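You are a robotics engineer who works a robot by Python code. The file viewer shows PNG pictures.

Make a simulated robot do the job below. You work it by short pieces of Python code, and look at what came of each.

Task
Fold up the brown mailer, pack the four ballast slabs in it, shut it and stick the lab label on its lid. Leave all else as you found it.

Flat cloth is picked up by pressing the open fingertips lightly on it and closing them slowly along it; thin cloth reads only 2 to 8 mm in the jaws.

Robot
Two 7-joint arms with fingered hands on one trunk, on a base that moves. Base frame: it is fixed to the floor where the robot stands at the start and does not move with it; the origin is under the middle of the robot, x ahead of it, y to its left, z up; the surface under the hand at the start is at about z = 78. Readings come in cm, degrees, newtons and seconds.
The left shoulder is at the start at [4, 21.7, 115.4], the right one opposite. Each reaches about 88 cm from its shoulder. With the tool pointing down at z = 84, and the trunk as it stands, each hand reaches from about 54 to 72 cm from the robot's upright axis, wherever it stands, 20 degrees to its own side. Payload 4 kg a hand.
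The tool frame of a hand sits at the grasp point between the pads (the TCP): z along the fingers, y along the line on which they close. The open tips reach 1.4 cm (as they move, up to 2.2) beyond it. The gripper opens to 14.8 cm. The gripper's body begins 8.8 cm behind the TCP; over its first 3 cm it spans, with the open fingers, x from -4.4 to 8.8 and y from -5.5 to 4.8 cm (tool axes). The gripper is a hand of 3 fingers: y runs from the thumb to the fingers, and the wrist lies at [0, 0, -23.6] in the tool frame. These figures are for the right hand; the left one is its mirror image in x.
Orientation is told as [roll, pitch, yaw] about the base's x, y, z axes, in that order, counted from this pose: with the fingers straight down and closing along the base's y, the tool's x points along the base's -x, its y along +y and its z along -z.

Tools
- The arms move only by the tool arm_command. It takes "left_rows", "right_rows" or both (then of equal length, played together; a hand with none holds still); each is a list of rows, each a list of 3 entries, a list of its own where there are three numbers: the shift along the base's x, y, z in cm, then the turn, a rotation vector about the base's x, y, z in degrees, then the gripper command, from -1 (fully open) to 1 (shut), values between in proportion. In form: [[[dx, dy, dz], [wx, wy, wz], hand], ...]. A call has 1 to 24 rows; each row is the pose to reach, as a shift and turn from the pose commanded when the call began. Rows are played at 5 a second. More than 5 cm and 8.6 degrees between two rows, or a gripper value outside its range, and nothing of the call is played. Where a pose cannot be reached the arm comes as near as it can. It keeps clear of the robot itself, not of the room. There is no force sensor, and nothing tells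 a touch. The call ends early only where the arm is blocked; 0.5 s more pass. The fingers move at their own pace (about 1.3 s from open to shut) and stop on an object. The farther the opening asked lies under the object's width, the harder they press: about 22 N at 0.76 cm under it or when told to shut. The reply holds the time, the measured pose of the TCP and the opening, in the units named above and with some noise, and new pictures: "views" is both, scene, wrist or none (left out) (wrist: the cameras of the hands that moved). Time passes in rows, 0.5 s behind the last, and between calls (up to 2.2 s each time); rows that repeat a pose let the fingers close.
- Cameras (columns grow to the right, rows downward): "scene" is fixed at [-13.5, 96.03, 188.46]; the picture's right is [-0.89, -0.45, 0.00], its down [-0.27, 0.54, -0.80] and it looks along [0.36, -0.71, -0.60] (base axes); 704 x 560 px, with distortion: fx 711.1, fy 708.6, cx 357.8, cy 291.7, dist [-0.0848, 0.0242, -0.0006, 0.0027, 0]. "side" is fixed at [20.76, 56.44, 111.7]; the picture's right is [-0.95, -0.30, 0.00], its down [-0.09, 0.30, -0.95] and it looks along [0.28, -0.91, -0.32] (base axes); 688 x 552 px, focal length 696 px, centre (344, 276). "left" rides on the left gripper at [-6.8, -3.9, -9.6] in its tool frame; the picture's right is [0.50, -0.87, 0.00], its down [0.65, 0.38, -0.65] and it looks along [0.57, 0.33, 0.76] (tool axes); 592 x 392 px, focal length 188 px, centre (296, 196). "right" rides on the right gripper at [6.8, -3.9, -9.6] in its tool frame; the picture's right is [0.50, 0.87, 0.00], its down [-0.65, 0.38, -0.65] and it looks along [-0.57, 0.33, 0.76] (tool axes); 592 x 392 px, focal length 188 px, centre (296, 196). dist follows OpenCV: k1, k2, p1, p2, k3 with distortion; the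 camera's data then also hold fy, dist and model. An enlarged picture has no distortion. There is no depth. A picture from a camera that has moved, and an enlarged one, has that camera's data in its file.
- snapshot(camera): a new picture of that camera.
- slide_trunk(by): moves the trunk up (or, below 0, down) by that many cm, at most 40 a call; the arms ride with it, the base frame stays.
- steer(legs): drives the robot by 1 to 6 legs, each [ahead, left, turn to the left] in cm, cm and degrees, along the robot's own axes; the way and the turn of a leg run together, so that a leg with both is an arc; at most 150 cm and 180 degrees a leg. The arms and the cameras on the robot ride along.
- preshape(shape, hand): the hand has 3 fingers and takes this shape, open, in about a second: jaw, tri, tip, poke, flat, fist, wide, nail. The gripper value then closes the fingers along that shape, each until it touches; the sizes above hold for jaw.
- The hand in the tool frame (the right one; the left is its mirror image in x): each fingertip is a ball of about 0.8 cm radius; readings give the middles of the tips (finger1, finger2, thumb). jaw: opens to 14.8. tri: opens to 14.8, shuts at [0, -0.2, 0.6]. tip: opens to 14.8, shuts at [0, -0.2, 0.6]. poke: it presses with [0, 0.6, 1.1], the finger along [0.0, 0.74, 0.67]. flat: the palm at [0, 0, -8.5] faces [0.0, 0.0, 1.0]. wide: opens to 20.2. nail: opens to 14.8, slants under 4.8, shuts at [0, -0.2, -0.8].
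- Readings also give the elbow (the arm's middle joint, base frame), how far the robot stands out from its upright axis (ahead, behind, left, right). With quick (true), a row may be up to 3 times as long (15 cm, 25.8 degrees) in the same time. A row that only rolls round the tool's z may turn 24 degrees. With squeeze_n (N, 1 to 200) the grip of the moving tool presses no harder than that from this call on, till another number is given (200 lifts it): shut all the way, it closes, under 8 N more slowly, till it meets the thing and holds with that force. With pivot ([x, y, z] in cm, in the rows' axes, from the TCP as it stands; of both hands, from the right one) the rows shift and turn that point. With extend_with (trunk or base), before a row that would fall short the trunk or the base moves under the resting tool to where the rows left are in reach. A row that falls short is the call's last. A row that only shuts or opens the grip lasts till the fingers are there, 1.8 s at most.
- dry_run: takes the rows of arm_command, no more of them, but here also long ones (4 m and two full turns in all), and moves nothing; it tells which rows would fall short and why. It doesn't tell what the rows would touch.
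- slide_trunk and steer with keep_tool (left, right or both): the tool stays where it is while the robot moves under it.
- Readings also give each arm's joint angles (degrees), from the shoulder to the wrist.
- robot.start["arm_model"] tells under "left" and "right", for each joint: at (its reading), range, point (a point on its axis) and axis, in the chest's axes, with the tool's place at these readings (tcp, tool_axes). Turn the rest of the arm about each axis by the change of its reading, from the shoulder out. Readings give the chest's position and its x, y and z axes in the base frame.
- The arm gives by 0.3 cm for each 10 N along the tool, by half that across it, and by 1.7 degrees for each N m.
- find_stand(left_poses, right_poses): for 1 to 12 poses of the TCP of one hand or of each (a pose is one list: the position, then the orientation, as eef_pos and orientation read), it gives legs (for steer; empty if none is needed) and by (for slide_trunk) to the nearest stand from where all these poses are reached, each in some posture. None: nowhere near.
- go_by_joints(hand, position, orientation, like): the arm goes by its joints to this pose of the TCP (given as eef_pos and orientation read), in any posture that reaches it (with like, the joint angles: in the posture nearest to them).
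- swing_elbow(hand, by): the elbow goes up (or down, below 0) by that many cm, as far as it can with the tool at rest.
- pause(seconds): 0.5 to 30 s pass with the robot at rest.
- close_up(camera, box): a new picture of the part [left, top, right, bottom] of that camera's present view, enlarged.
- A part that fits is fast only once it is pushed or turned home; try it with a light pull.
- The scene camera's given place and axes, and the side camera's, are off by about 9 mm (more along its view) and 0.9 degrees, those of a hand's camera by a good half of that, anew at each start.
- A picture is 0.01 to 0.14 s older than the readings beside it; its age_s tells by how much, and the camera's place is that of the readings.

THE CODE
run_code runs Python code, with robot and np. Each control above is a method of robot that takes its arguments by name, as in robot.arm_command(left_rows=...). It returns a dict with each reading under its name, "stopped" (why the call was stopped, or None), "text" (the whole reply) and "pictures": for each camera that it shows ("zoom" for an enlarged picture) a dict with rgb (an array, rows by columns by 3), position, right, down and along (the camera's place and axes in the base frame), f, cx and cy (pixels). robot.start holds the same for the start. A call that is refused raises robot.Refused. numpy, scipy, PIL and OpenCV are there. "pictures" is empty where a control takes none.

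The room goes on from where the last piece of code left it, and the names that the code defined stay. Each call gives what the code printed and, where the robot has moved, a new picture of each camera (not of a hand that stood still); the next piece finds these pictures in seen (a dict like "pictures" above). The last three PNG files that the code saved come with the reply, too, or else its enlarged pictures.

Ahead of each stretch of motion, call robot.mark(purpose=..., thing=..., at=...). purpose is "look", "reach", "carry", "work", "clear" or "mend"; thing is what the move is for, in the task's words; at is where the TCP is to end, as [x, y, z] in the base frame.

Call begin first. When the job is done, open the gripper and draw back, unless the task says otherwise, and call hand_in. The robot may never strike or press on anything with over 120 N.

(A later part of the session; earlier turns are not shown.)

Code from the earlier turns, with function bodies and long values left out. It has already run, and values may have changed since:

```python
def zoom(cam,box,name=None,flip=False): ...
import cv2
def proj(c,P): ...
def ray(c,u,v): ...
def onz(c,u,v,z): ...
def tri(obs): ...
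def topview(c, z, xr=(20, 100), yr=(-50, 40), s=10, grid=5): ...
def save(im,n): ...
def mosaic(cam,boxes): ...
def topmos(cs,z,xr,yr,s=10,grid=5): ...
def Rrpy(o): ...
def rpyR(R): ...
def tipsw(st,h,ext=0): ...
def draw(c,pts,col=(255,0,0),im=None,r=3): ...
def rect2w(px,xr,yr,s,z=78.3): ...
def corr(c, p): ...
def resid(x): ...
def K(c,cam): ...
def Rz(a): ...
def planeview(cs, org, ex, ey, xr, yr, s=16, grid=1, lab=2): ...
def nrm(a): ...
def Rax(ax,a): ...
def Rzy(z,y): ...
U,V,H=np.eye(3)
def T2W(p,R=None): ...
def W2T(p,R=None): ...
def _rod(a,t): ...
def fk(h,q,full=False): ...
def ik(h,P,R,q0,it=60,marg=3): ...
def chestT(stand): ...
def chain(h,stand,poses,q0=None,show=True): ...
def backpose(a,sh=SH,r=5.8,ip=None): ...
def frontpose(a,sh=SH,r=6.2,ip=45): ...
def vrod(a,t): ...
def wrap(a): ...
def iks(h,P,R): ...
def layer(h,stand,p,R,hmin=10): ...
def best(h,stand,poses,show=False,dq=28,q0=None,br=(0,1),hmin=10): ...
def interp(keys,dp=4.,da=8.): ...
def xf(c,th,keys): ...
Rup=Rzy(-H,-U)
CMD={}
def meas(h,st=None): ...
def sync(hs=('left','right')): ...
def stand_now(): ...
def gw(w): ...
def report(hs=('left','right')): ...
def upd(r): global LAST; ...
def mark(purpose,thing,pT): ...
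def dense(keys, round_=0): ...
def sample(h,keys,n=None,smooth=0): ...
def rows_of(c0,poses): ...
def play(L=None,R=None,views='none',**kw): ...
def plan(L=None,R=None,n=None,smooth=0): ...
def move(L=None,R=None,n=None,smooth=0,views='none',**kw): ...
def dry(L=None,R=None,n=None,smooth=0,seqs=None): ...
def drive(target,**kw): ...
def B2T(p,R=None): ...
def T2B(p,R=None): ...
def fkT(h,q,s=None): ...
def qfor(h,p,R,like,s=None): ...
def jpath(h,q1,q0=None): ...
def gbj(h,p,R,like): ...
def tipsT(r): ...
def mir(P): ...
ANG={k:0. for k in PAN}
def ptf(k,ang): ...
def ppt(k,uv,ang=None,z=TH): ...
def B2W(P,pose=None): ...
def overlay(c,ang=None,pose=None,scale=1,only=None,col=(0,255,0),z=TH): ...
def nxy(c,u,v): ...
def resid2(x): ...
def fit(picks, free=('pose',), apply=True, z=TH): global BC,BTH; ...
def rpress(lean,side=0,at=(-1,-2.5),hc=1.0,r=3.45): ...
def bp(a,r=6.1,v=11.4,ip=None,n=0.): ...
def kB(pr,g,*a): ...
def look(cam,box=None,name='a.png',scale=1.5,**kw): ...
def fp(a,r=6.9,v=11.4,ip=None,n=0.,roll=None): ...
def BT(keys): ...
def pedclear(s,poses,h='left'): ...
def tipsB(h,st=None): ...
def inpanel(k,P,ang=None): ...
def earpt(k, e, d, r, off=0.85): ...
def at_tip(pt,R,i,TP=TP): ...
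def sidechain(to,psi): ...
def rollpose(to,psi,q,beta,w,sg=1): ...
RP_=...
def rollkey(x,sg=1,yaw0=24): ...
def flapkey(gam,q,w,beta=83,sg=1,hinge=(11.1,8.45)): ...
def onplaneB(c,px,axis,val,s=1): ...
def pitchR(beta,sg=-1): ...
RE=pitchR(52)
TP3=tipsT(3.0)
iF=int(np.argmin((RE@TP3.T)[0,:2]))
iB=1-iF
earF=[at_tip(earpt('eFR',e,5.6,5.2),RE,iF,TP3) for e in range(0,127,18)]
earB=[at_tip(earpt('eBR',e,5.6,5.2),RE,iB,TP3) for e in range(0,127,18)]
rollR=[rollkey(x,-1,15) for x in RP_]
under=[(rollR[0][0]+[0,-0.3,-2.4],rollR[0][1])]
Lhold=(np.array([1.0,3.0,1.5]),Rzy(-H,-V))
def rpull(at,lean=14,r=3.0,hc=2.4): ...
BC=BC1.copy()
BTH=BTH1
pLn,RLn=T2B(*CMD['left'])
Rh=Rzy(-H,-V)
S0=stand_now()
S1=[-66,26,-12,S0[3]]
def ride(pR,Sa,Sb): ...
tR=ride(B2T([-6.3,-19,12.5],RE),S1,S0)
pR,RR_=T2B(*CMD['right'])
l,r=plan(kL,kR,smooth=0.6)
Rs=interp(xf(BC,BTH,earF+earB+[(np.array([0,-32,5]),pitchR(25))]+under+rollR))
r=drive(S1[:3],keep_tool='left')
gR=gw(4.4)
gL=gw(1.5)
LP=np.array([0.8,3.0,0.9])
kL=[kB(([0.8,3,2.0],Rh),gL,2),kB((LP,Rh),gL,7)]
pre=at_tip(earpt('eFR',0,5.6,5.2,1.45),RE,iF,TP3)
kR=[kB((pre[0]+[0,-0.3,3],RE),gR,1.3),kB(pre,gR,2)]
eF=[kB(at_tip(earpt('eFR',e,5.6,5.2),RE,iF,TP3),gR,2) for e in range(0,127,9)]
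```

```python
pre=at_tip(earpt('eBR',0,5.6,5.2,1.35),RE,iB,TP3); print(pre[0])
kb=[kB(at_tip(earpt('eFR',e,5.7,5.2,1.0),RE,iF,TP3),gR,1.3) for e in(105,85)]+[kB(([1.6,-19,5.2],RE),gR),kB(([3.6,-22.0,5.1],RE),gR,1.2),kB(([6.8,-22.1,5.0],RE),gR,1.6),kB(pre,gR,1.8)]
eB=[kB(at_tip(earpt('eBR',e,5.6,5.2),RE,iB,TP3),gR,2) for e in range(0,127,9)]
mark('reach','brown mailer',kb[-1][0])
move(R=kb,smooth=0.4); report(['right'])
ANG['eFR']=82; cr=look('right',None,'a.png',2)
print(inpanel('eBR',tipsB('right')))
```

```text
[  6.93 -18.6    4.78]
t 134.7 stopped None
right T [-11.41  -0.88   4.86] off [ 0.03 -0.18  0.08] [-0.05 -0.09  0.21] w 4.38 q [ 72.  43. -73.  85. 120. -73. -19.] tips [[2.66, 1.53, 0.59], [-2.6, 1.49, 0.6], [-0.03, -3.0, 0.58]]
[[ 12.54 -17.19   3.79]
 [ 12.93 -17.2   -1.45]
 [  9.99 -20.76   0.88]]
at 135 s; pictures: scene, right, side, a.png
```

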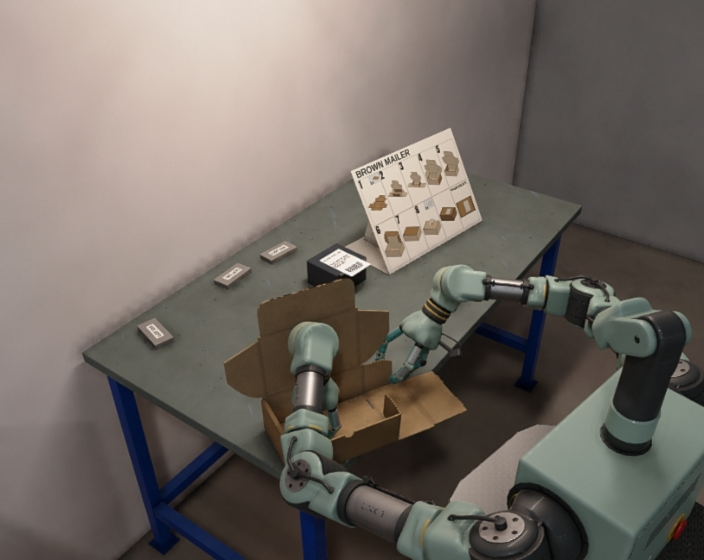

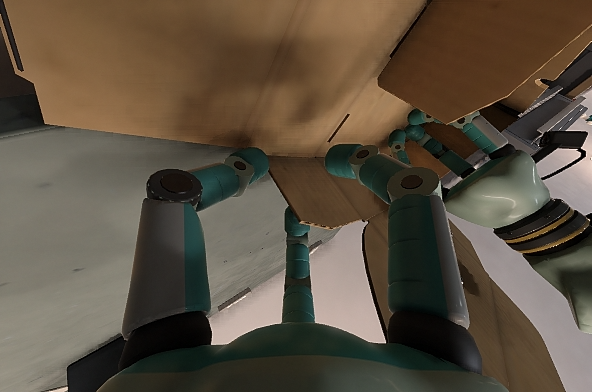

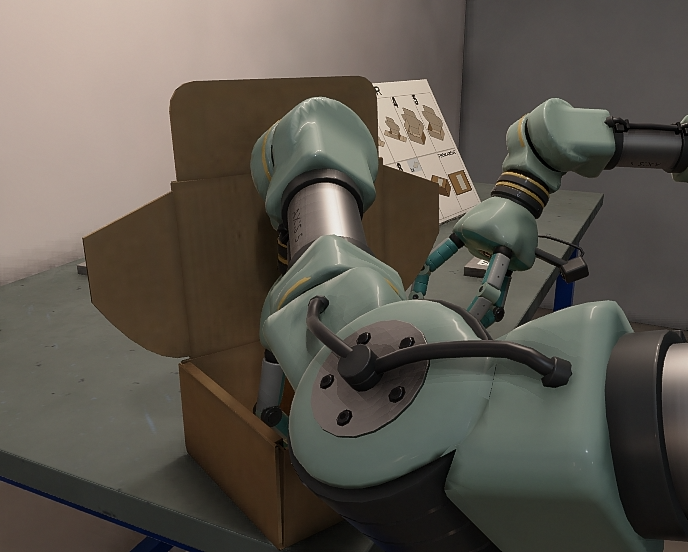

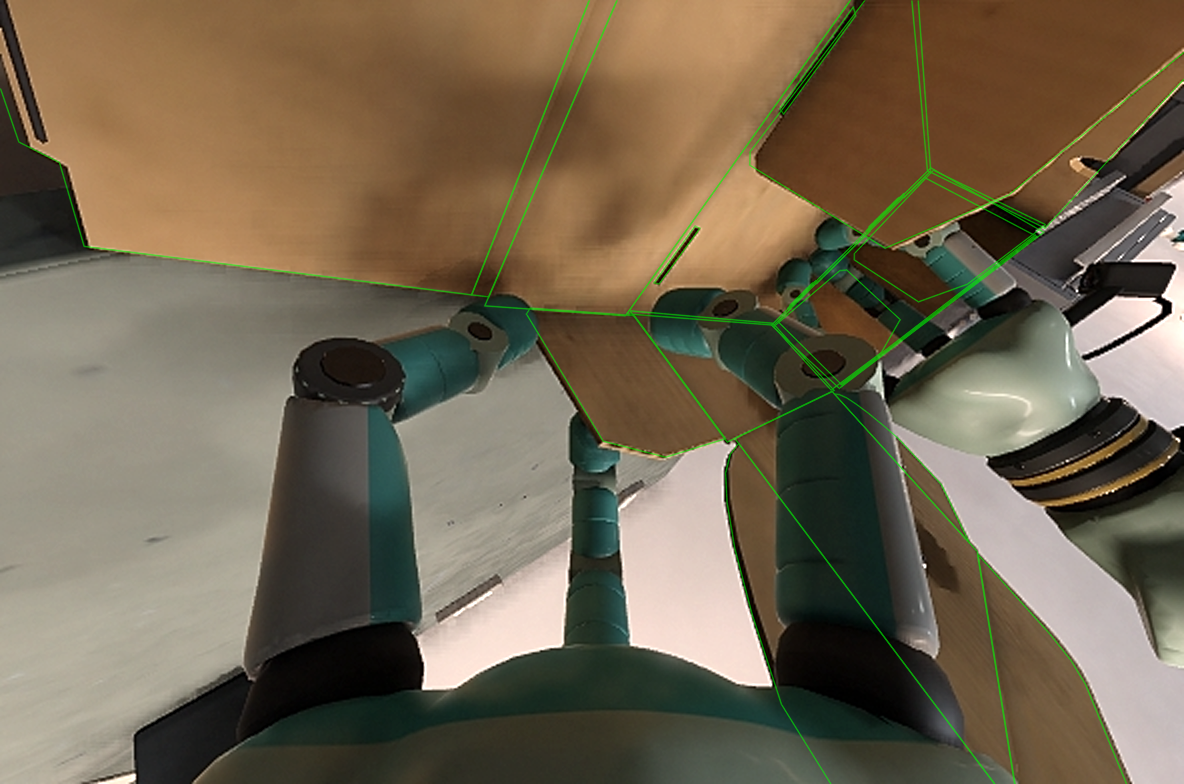

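```python
mark('work','brown mailer',eB[-1][0])
move(R=eB); report()
ANG['eBR']=126; ANG['eFR']=126; cl=look('left',None,'a.png',2)
p0_,R0s=rollkey(RP_[0],-1,15); print(p0_,p0_+(R0s@tipsT(4.5).T).T,[B2T(x) for x in p0_+(R0s@tipsT(4.5).T).T])
kU=[kB(([0,-16,5.4],RE),gR,1.3),kB(([-0.5,-27,6.2],Rz(-5)@pitchR(40)),gw(5.5)),kB(([-1.5,-33.5,3],Rz(-10)@pitchR(25)),gw(7.4)),kB(([-2,-33.5,-4.6],R0s),gw(7.4)),kB((p0_+[0,-2.5,-2.4],R0s),gw(7.4)),kB((p0_+[0,-0.3,-1.4],R0s),gw(7.4))]
kA=[kB(rollkey(x,-1,15),gw(x[4]),1.3) for x in RP_]
l,r=plan(R=kU,smooth=0.6)
for p,R,g in r:
    pb,Rb=T2B(p,R); rr=((1-g)*7.4+1.6)/2; t=pb+(Rb@tipsT(rr).T).T; print(np.round(pb,1),np.round(t[:,1:].ravel(),1))
dry(R=kU+kA[:6],smooth=0.6)
```

```text
t 136.6 stopped None
left T [-6.75 21.24  1.86] off [ 0.16 -0.05  0.96] [-0.1  -0.4  -0.09] w 1.56 q [  67.    9.  -53.   69.  108. -140.   -7.] tips [[-1.27, 0.82, 0.62], [1.28, 0.82, 0.58], [-0.01, -1.57, 0.61]]
right T [-13.62   9.47   5.36] off [-0.11 -0.05  0.06] [ 0.   -0.    0.21] w 4.39 q [ 74.  37. -78.  98. 108. -67.  -0.] tips [[2.48, 1.39, 0.49], [-2.4, 1.49, 0.52], [-0.03, -3.0, 0.58]]
[ -1.73 -26.93  -2.95] [[ -5.26 -25.04  -0.81]
 [  2.26 -27.06  -0.81]
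 [ -1.74 -26.96  -7.49]] [array([-25.23,  -0.78,  -0.81]), array([-19.49,  -6.05,  -0.81]), array([-22.99,  -4.11,  -7.49])]
[  0.2 -12.3   5.3] [-10.8   5.8 -10.8   5.8 -14.3   3. ]
[  0.  -15.8   5.4] [-14.3   5.9 -14.3   5.9 -17.8   3.1]
[ -0.2 -20.    5.7] [-18.3   6.3 -18.5   6.3 -21.9   3.1]
[ -0.4 -24.3   6. ] [-22.5   6.8 -22.9   6.9 -26.2   3.1]
[ -0.7 -28.2   5.5] [-26.2   6.7 -26.9   6.7 -29.9   2.2]
[ -1.2 -31.3   4.1] [-29.2   5.6 -30.3   5.6 -32.9   0.2]
[ -1.5 -33.3   1.9] [-31.2   3.8 -32.6   3.8 -34.5  -2.4]
[ -1.8 -33.5  -1.2] [-31.5   0.8 -33.2   0.8 -34.1  -5.7]
[ -1.9 -32.8  -4.1] [-30.9  -2.  -32.9  -1.9 -33.   -8.6]
[ -1.8 -29.5  -4.9] [-27.6  -2.8 -29.6  -2.8 -29.5  -9.5]
[ -1.7 -27.2  -4.4] [-25.3  -2.2 -27.4  -2.2 -27.3  -8.9]
19 rows; every row is in reach
right fingertips at the last pose, as now bent (base frame): [[27.9, -2.1, 91.8], [31.9, -5.0, 91.9], [27.9, -6.4, 89.1]]
at 137 s; pictures: scene, right, side, a.png
```

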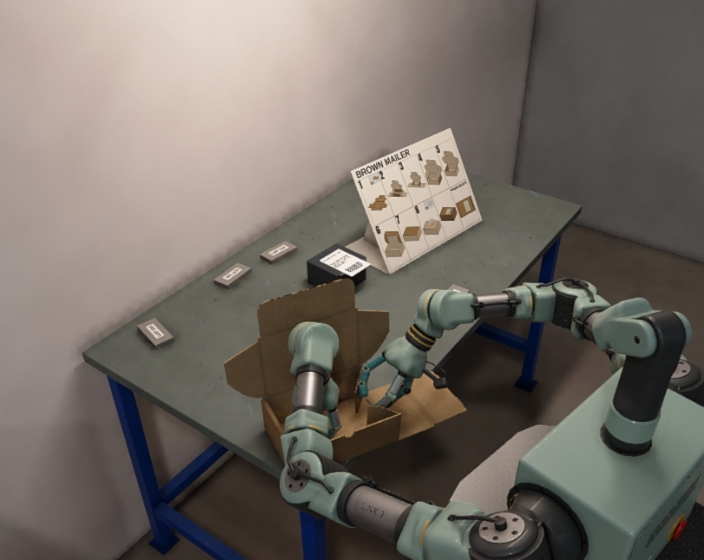

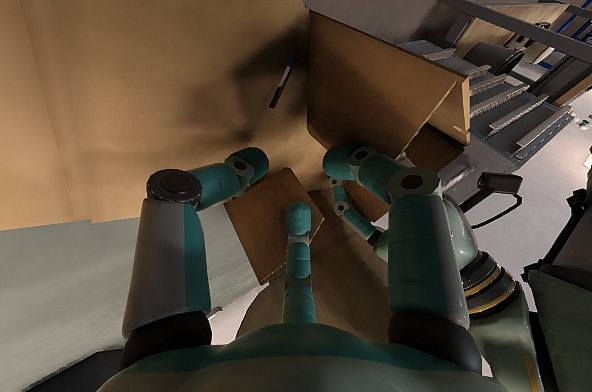

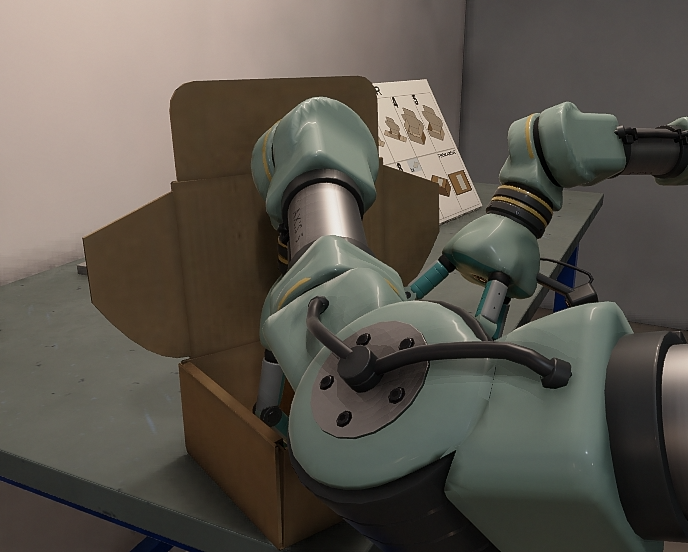

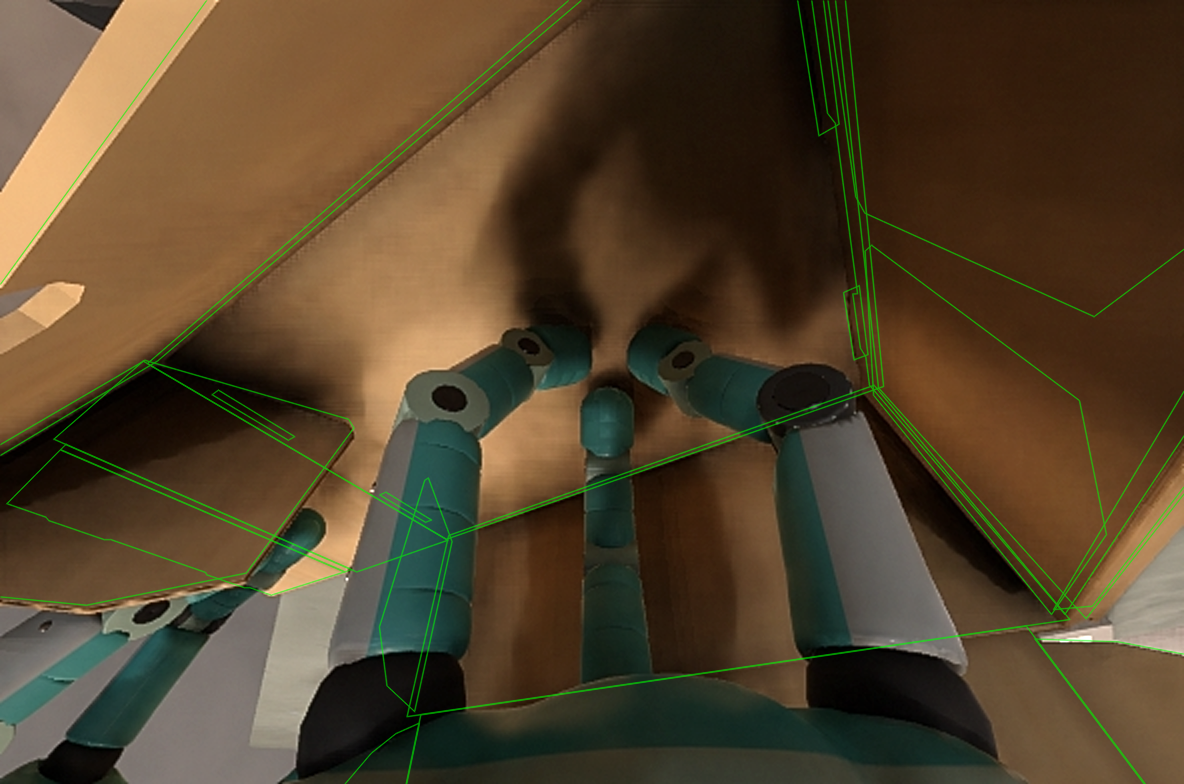

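```python
mark('reach','brown mailer',kU[-1][0])
move(R=kU,smooth=0.6); report()
ANG['eBR']=82; ANG['eFR']=82
sc=look('scene',[230,290,480,490],'a.png',1.5); cl=look('left',None,'b.png',2); cr=look('right',None,'c.png',2)
```

```text
t 139.4 stopped None
left T [-6.84 21.35  1.92] off [0.06 0.06 1.02] [-0.36 -0.26 -0.19] w 1.53 q [  67.    9.  -53.   68.  108. -139.   -7.] tips [[-1.27, 0.82, 0.62], [1.45, 0.66, 0.56], [-0.01, -1.57, 0.61]]
right T [-23.06  -4.18  -4.28] off [0.05 0.17 0.07] [-0.07 -0.07  0.01] w 7.29 q [  8.  49. -28.  93. 150. -44. -86.] tips [[3.82, 2.27, 0.6], [-3.94, 2.18, 0.55], [0.01, -4.46, 0.57]]
at 139 s; pictures: scene, right, side, a.png, b.png, c.png
```

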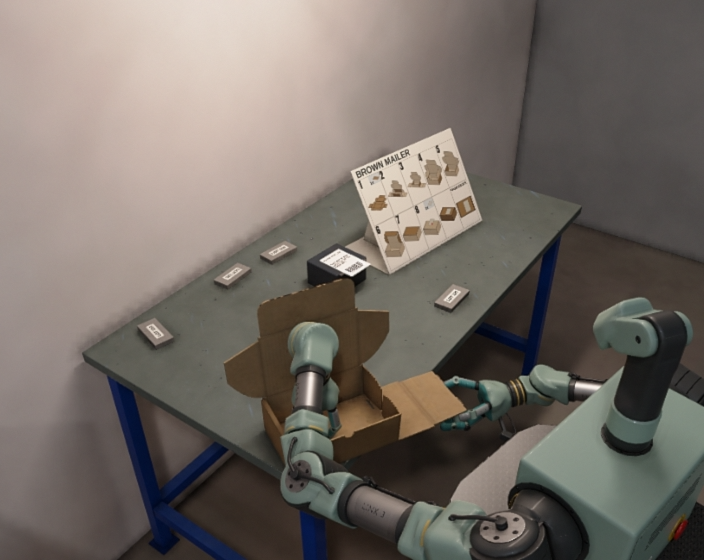

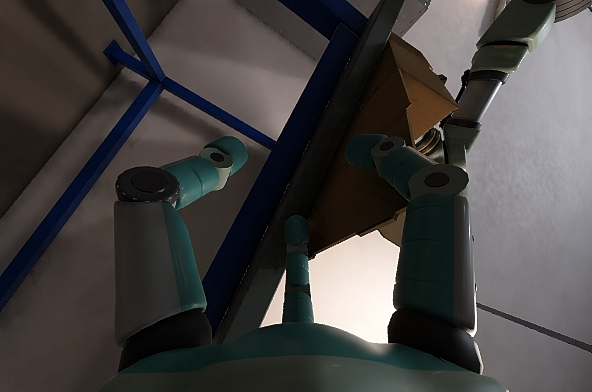

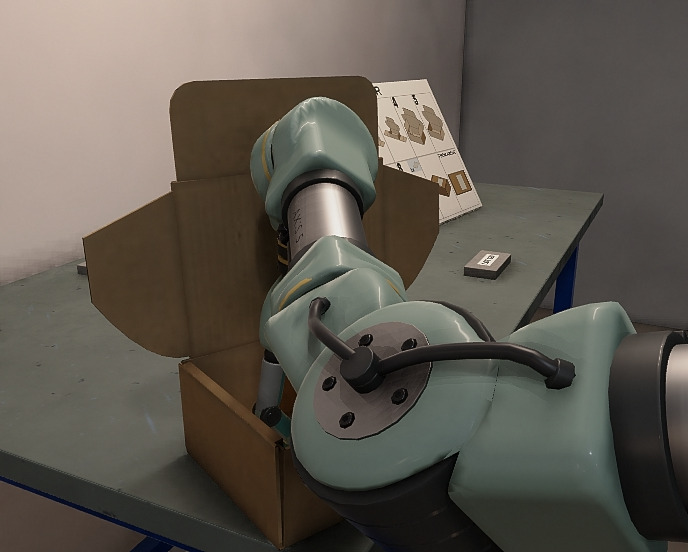

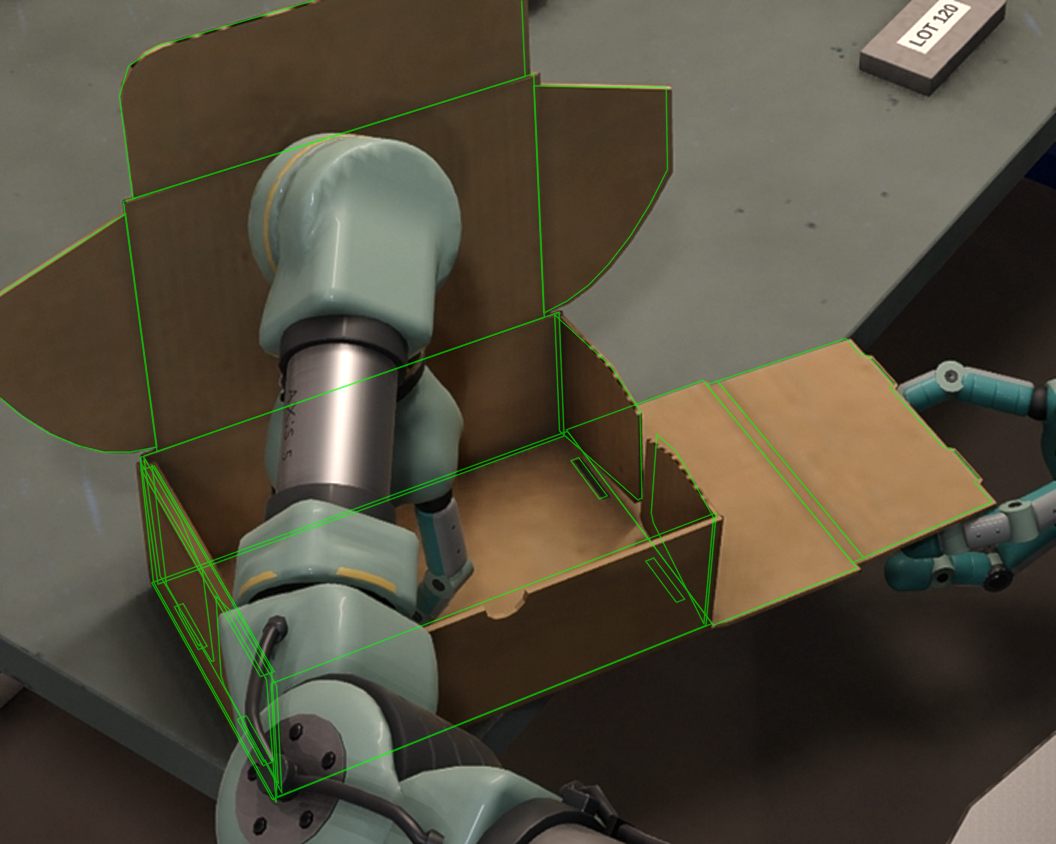

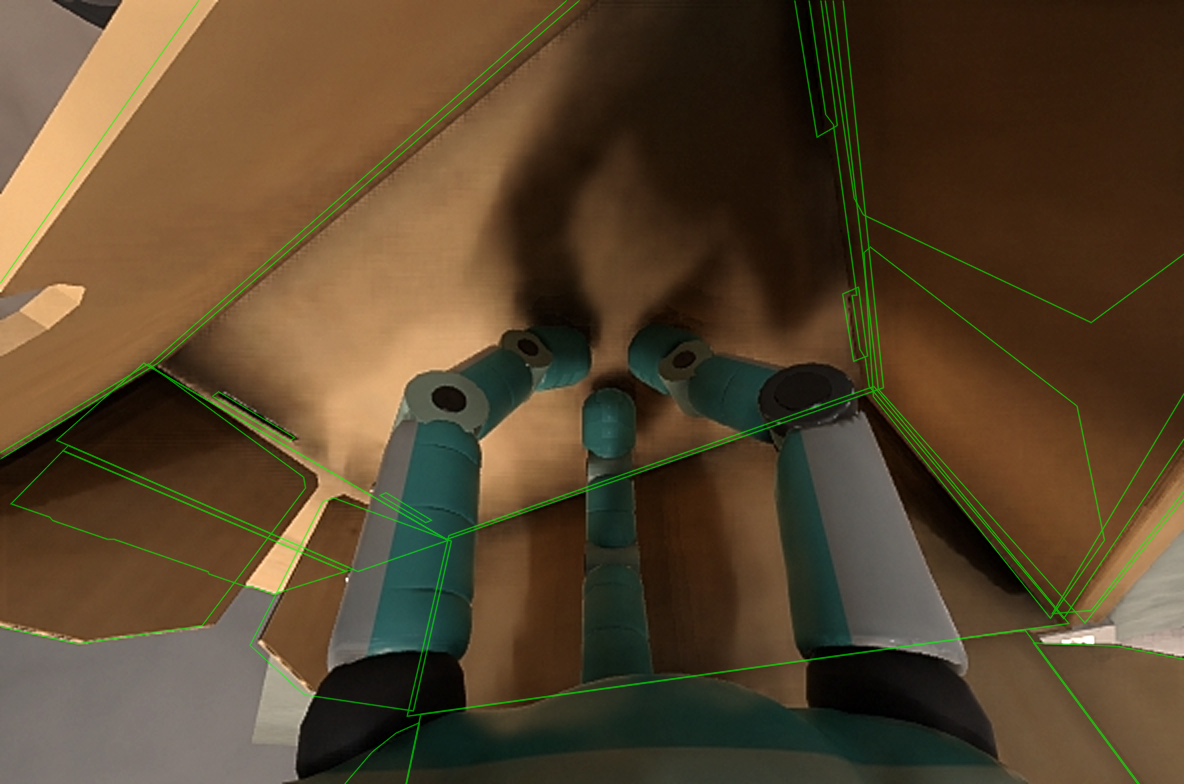

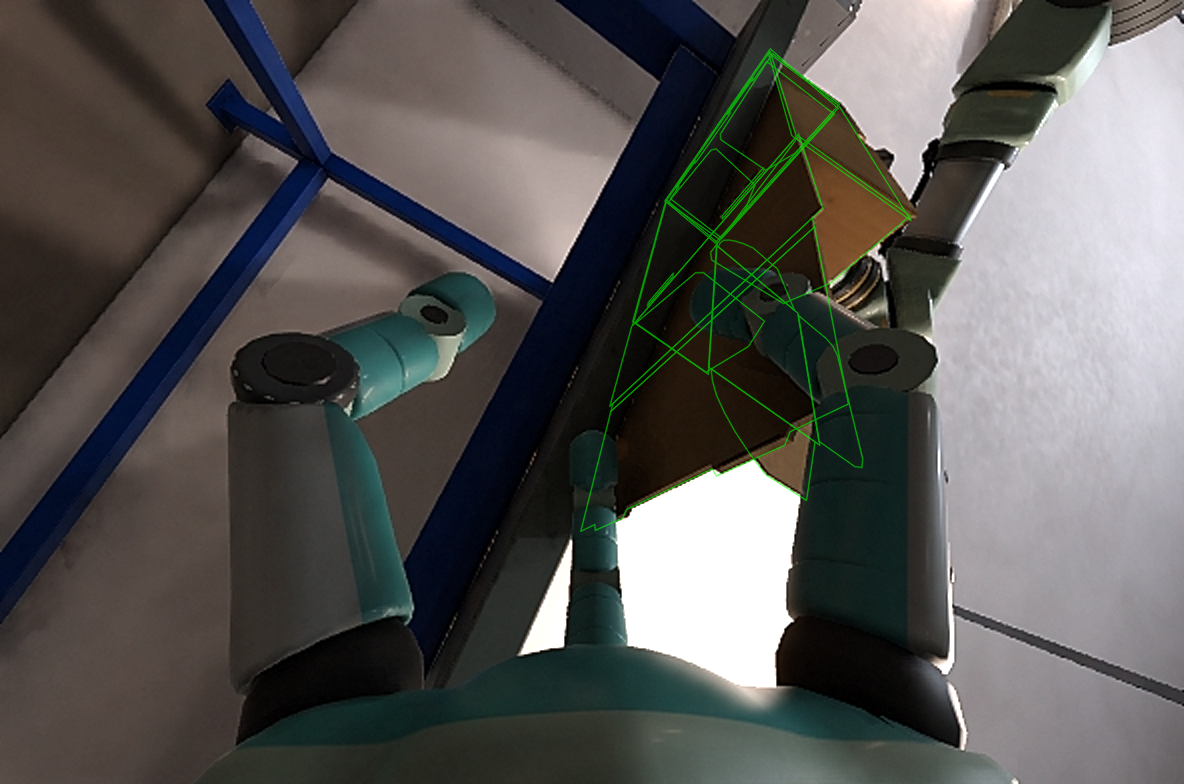

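```python
def setR(to,psi): ANG.update(oR=to,sR=psi*0.52,iR=psi*0.48)
mark('work','brown mailer',kA[5][0])
move(R=kA[:6]); report()
setR(89,32); ANG['eBR']=90; ANG['eFR']=90
sc=look('scene',[230,290,480,490],'a.png',1.5); cl=look('left',None,'b.png',2); cr=look('right',None,'c.png',2)
```

```text
t 141.8 stopped None
left T [-6.77 21.22  1.91] off [ 0.13 -0.07  1.01] [-0.18 -0.35  0.01] w 1.61 q [  67.    9.  -53.   69.  108. -139.   -7.] tips [[-1.47, 0.78, 0.53], [1.42, 0.78, 0.58], [-0.01, -1.57, 0.61]]
right T [-14.48   8.16  13.43] off [ 0.08 -0.16  0.03] [ 0.13 -0.18 -0.09] w 7.34 q [ 80.  38. -71. 101. 116. -81.   9.] tips [[3.95, 2.2, 0.64], [-3.92, 2.27, 0.49], [0.01, -4.46, 0.57]]
at 142 s; pictures: scene, right, side, a.png, b.png, c.png
```

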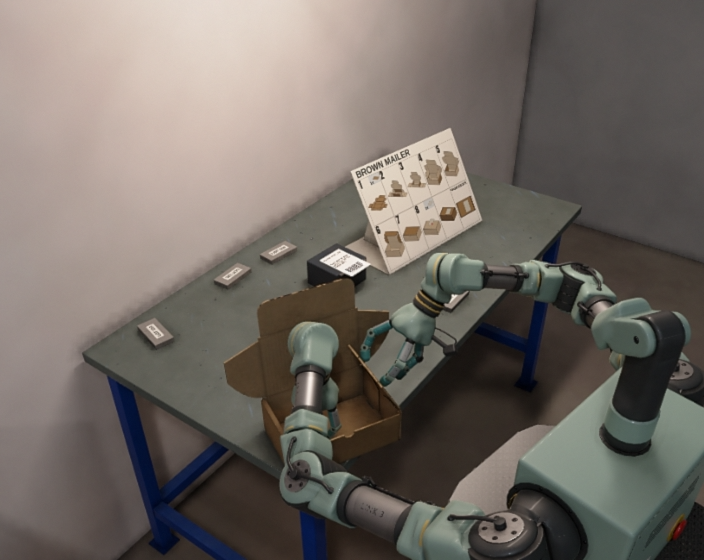

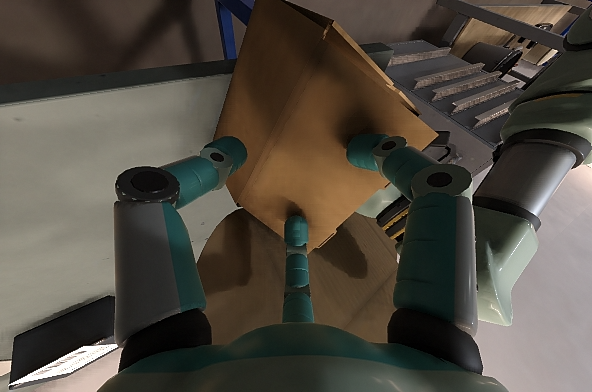

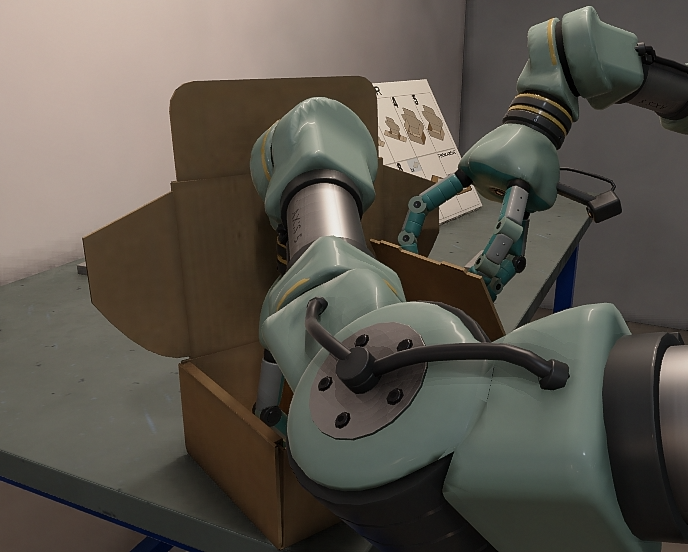

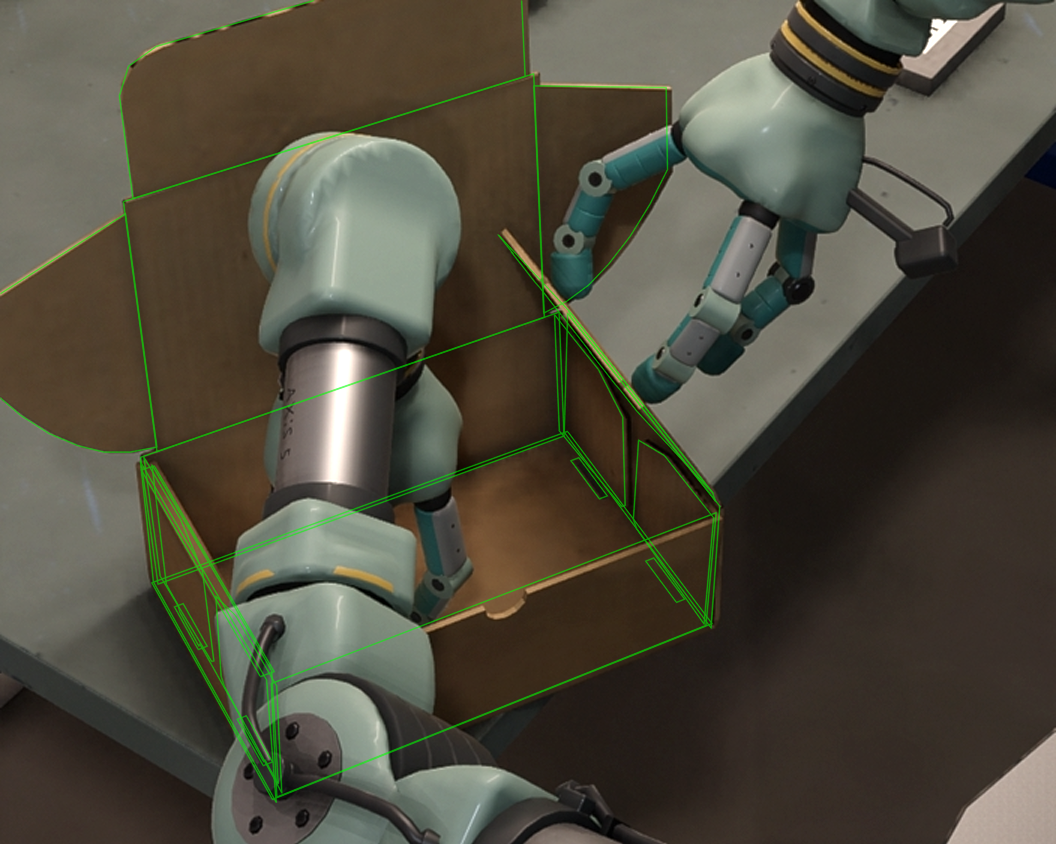

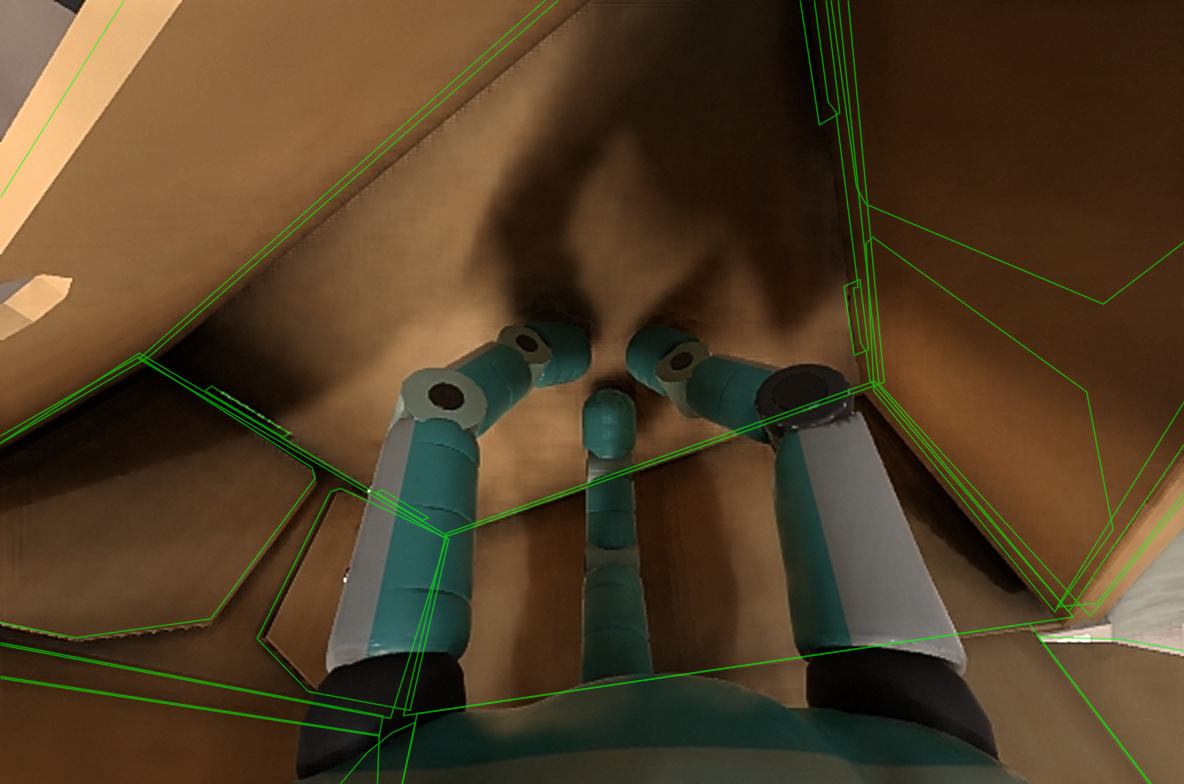

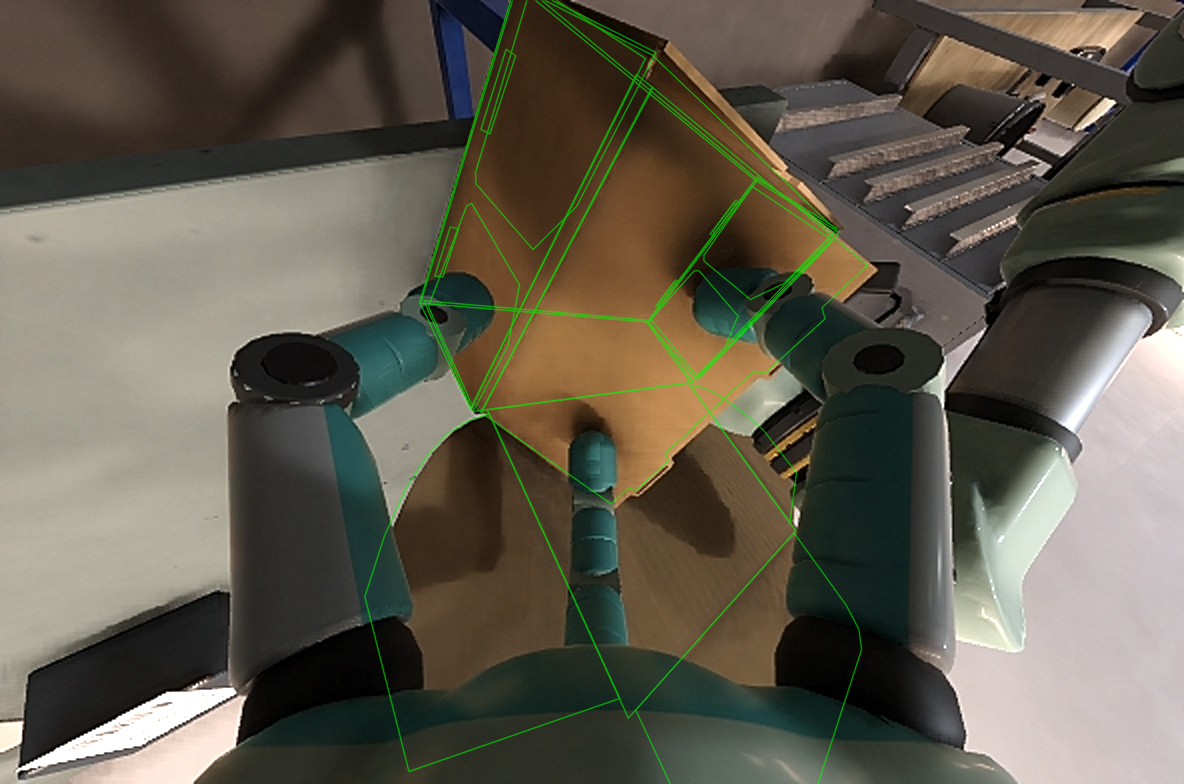

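```python
k1=flapkey(35,5.6,5.7,sg=-1); k2=flapkey(23,6.7,5.6,sg=-1)
kB2=[k[:3]+(2.2,) for k in kA[6:12]]+[(*kA[12][:2],gw(5.7),2.2),kB(k1,gw(5.7),3),kB(k2,gw(5.7),3)]
dry(R=kB2)
mark('work','brown mailer',kB2[-1][0])
move(R=kB2); report()
setR(90,157)
sc=look('scene',[290,330,430,442],'a.png',1.5); cl=look('left',[20,140,240,286],'b.png',2); cr=look('right',None,'c.png',2)
print(tipsB('right'))
```

```text
tcp [0.   8.99 4.78] fingers [7.11 4.41] thumb [12.54  3.74]
tcp [0.   9.47 3.03] fingers [7.61 2.65] thumb [12.97  2.  ]
9 rows; every row is in reach
right fingertips at the last pose, as now bent (base frame): [[28.8, 1.4, 80.7], [35.1, -3.2, 80.8], [28.0, -6.3, 79.9]]
t 145.0 stopped None
left T [-6.81 21.22  1.91] off [ 0.09 -0.07  1.01] [-0.5  -0.3  -0.09] w 1.55 q [  67.    9.  -53.   69.  108. -139.   -7.] tips [[-1.47, 0.69, 0.62], [1.32, 0.79, 0.58], [-0.02, -1.49, 0.65]]
right T [-13.36  10.7    3.12] off [0.01 0.1  0.09] [-0.18 -0.13  0.21] w 5.2 q [ 86.  19. -90.  84. 116. -97.  20.] tips [[2.91, 1.8, 0.6], [-2.89, 1.84, 0.52], [0.04, -3.45, 0.61]]
[[ -2.95  -7.52   2.73]
 [  2.85  -7.47   2.83]
 [ -0.06 -12.72   2.1 ]]
at 145 s; pictures: scene, right, side, a.png, b.png, c.png
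```

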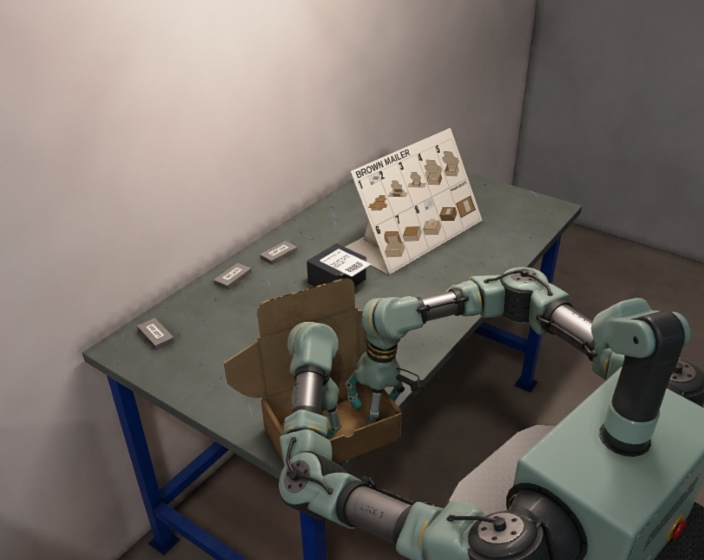

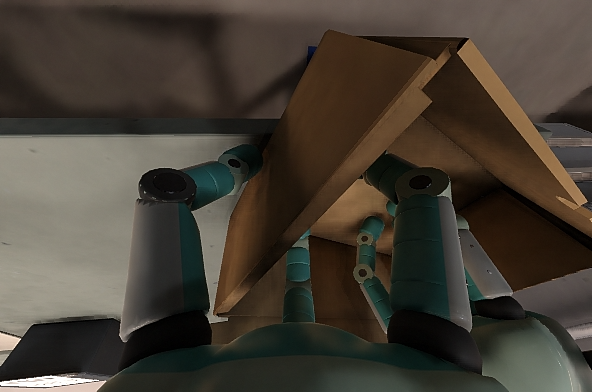

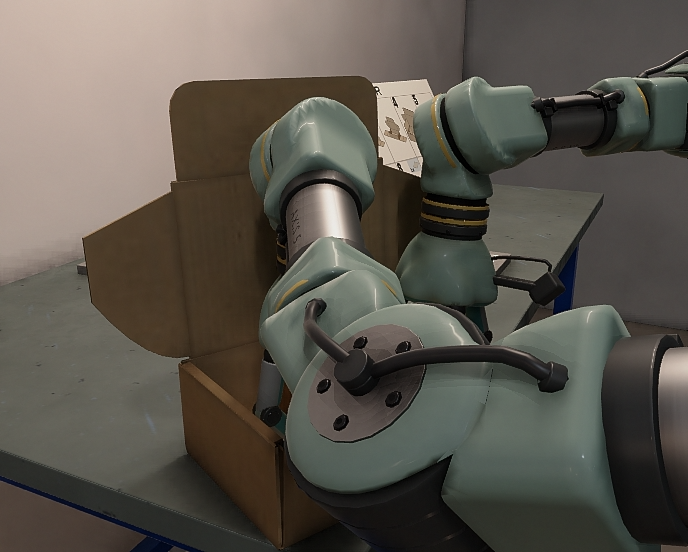

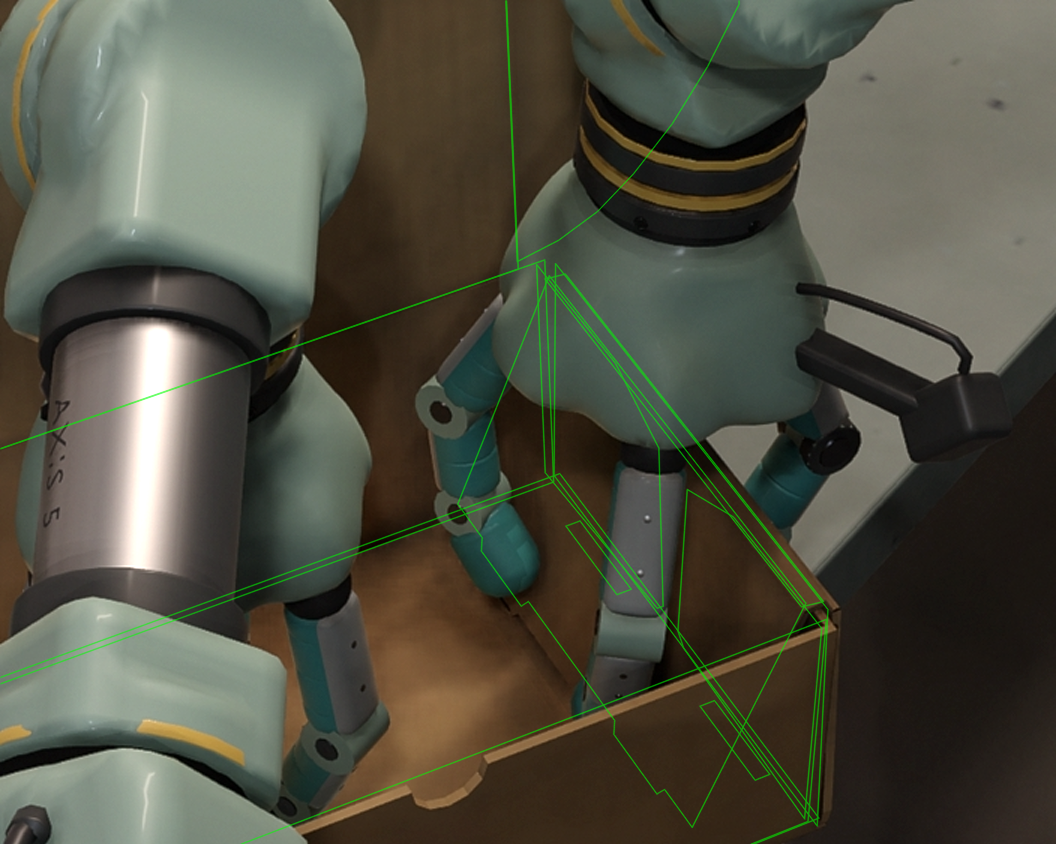

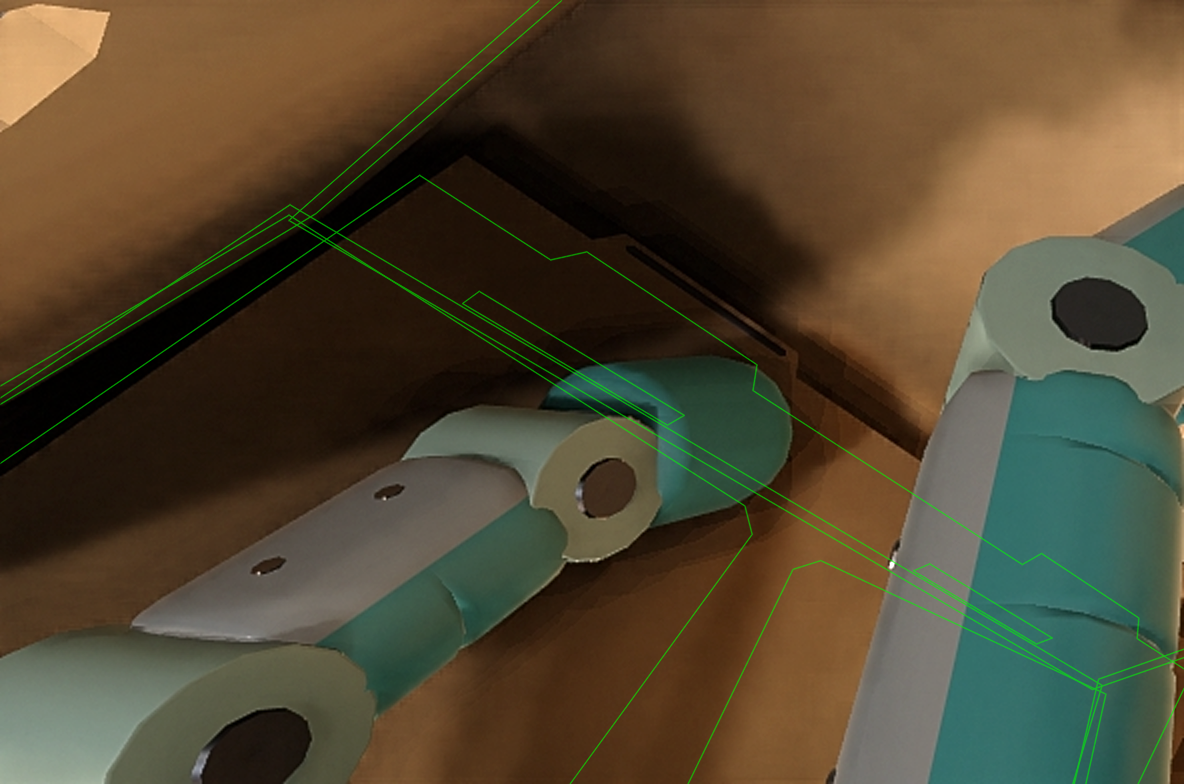

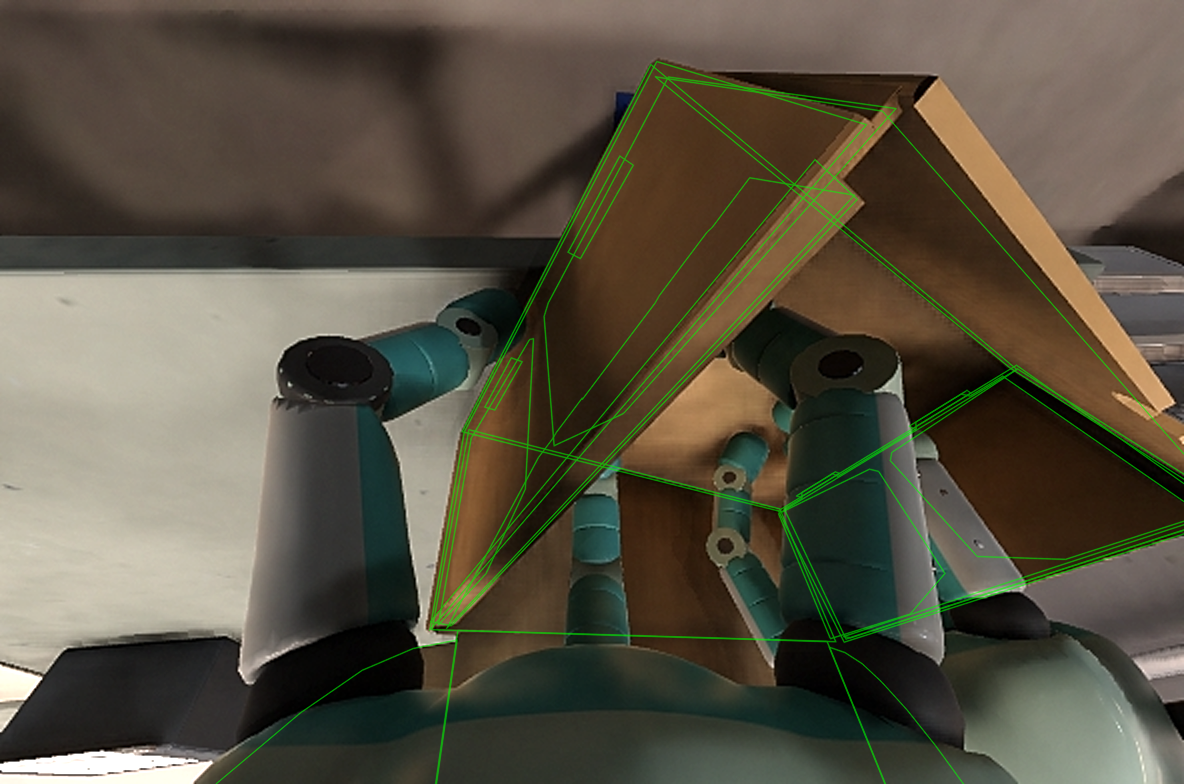

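```python
RB_=k2[1]
mark('work','brown mailer',B2T([0,-10.9,2.8]))
r=sample('right',[kB(([0,-10.9,2.8],RB_),gw(0.6))],5); l=sample('left',[kB((LP+[0,0,-0.4],Rh),gL)],2)
play(l,r+[r[-1]]); report()
setR(90,172)
def bright(z,name,k=2.5,s=2): save(np.clip(cv2.resize(z['rgb'],None,fx=s,fy=s,interpolation=cv2.INTER_CUBIC).astype(float)*k,0,255).astype(np.uint8),name)
cl=look('left',[20,140,240,286],'a.png',2); bright(cl,'b.png',3); cr=look('right',None,'c.png',2)
print(tipsB('right'))
```

```text
t 146.9 stopped None
left T [-6.82 21.22  1.91] off [ 0.08 -0.07  1.41] [-0.5  -0.3  -0.29] w 1.48 q [  67.    9.  -53.   68.  108. -139.   -7.] tips [[-1.47, 0.69, 0.62], [1.32, 0.79, 0.58], [-0.02, -1.49, 0.65]]
right T [-13.89   9.62   3.07] off [0.14 0.29 0.27] [ 0.13 -0.4   0.21] w 2.95 q [ 85.  21. -90.  86. 116. -97.  20.] tips [[0.59, 0.93, -0.07], [-0.67, 0.81, 0.02], [0.05, -1.9, 0.34]]
[[ -0.6   -9.67   3.25]
 [  0.66  -9.77   3.16]
 [ -0.05 -12.42   2.49]]
at 147 s; pictures: scene, right, side, a.png, b.png, c.png
```

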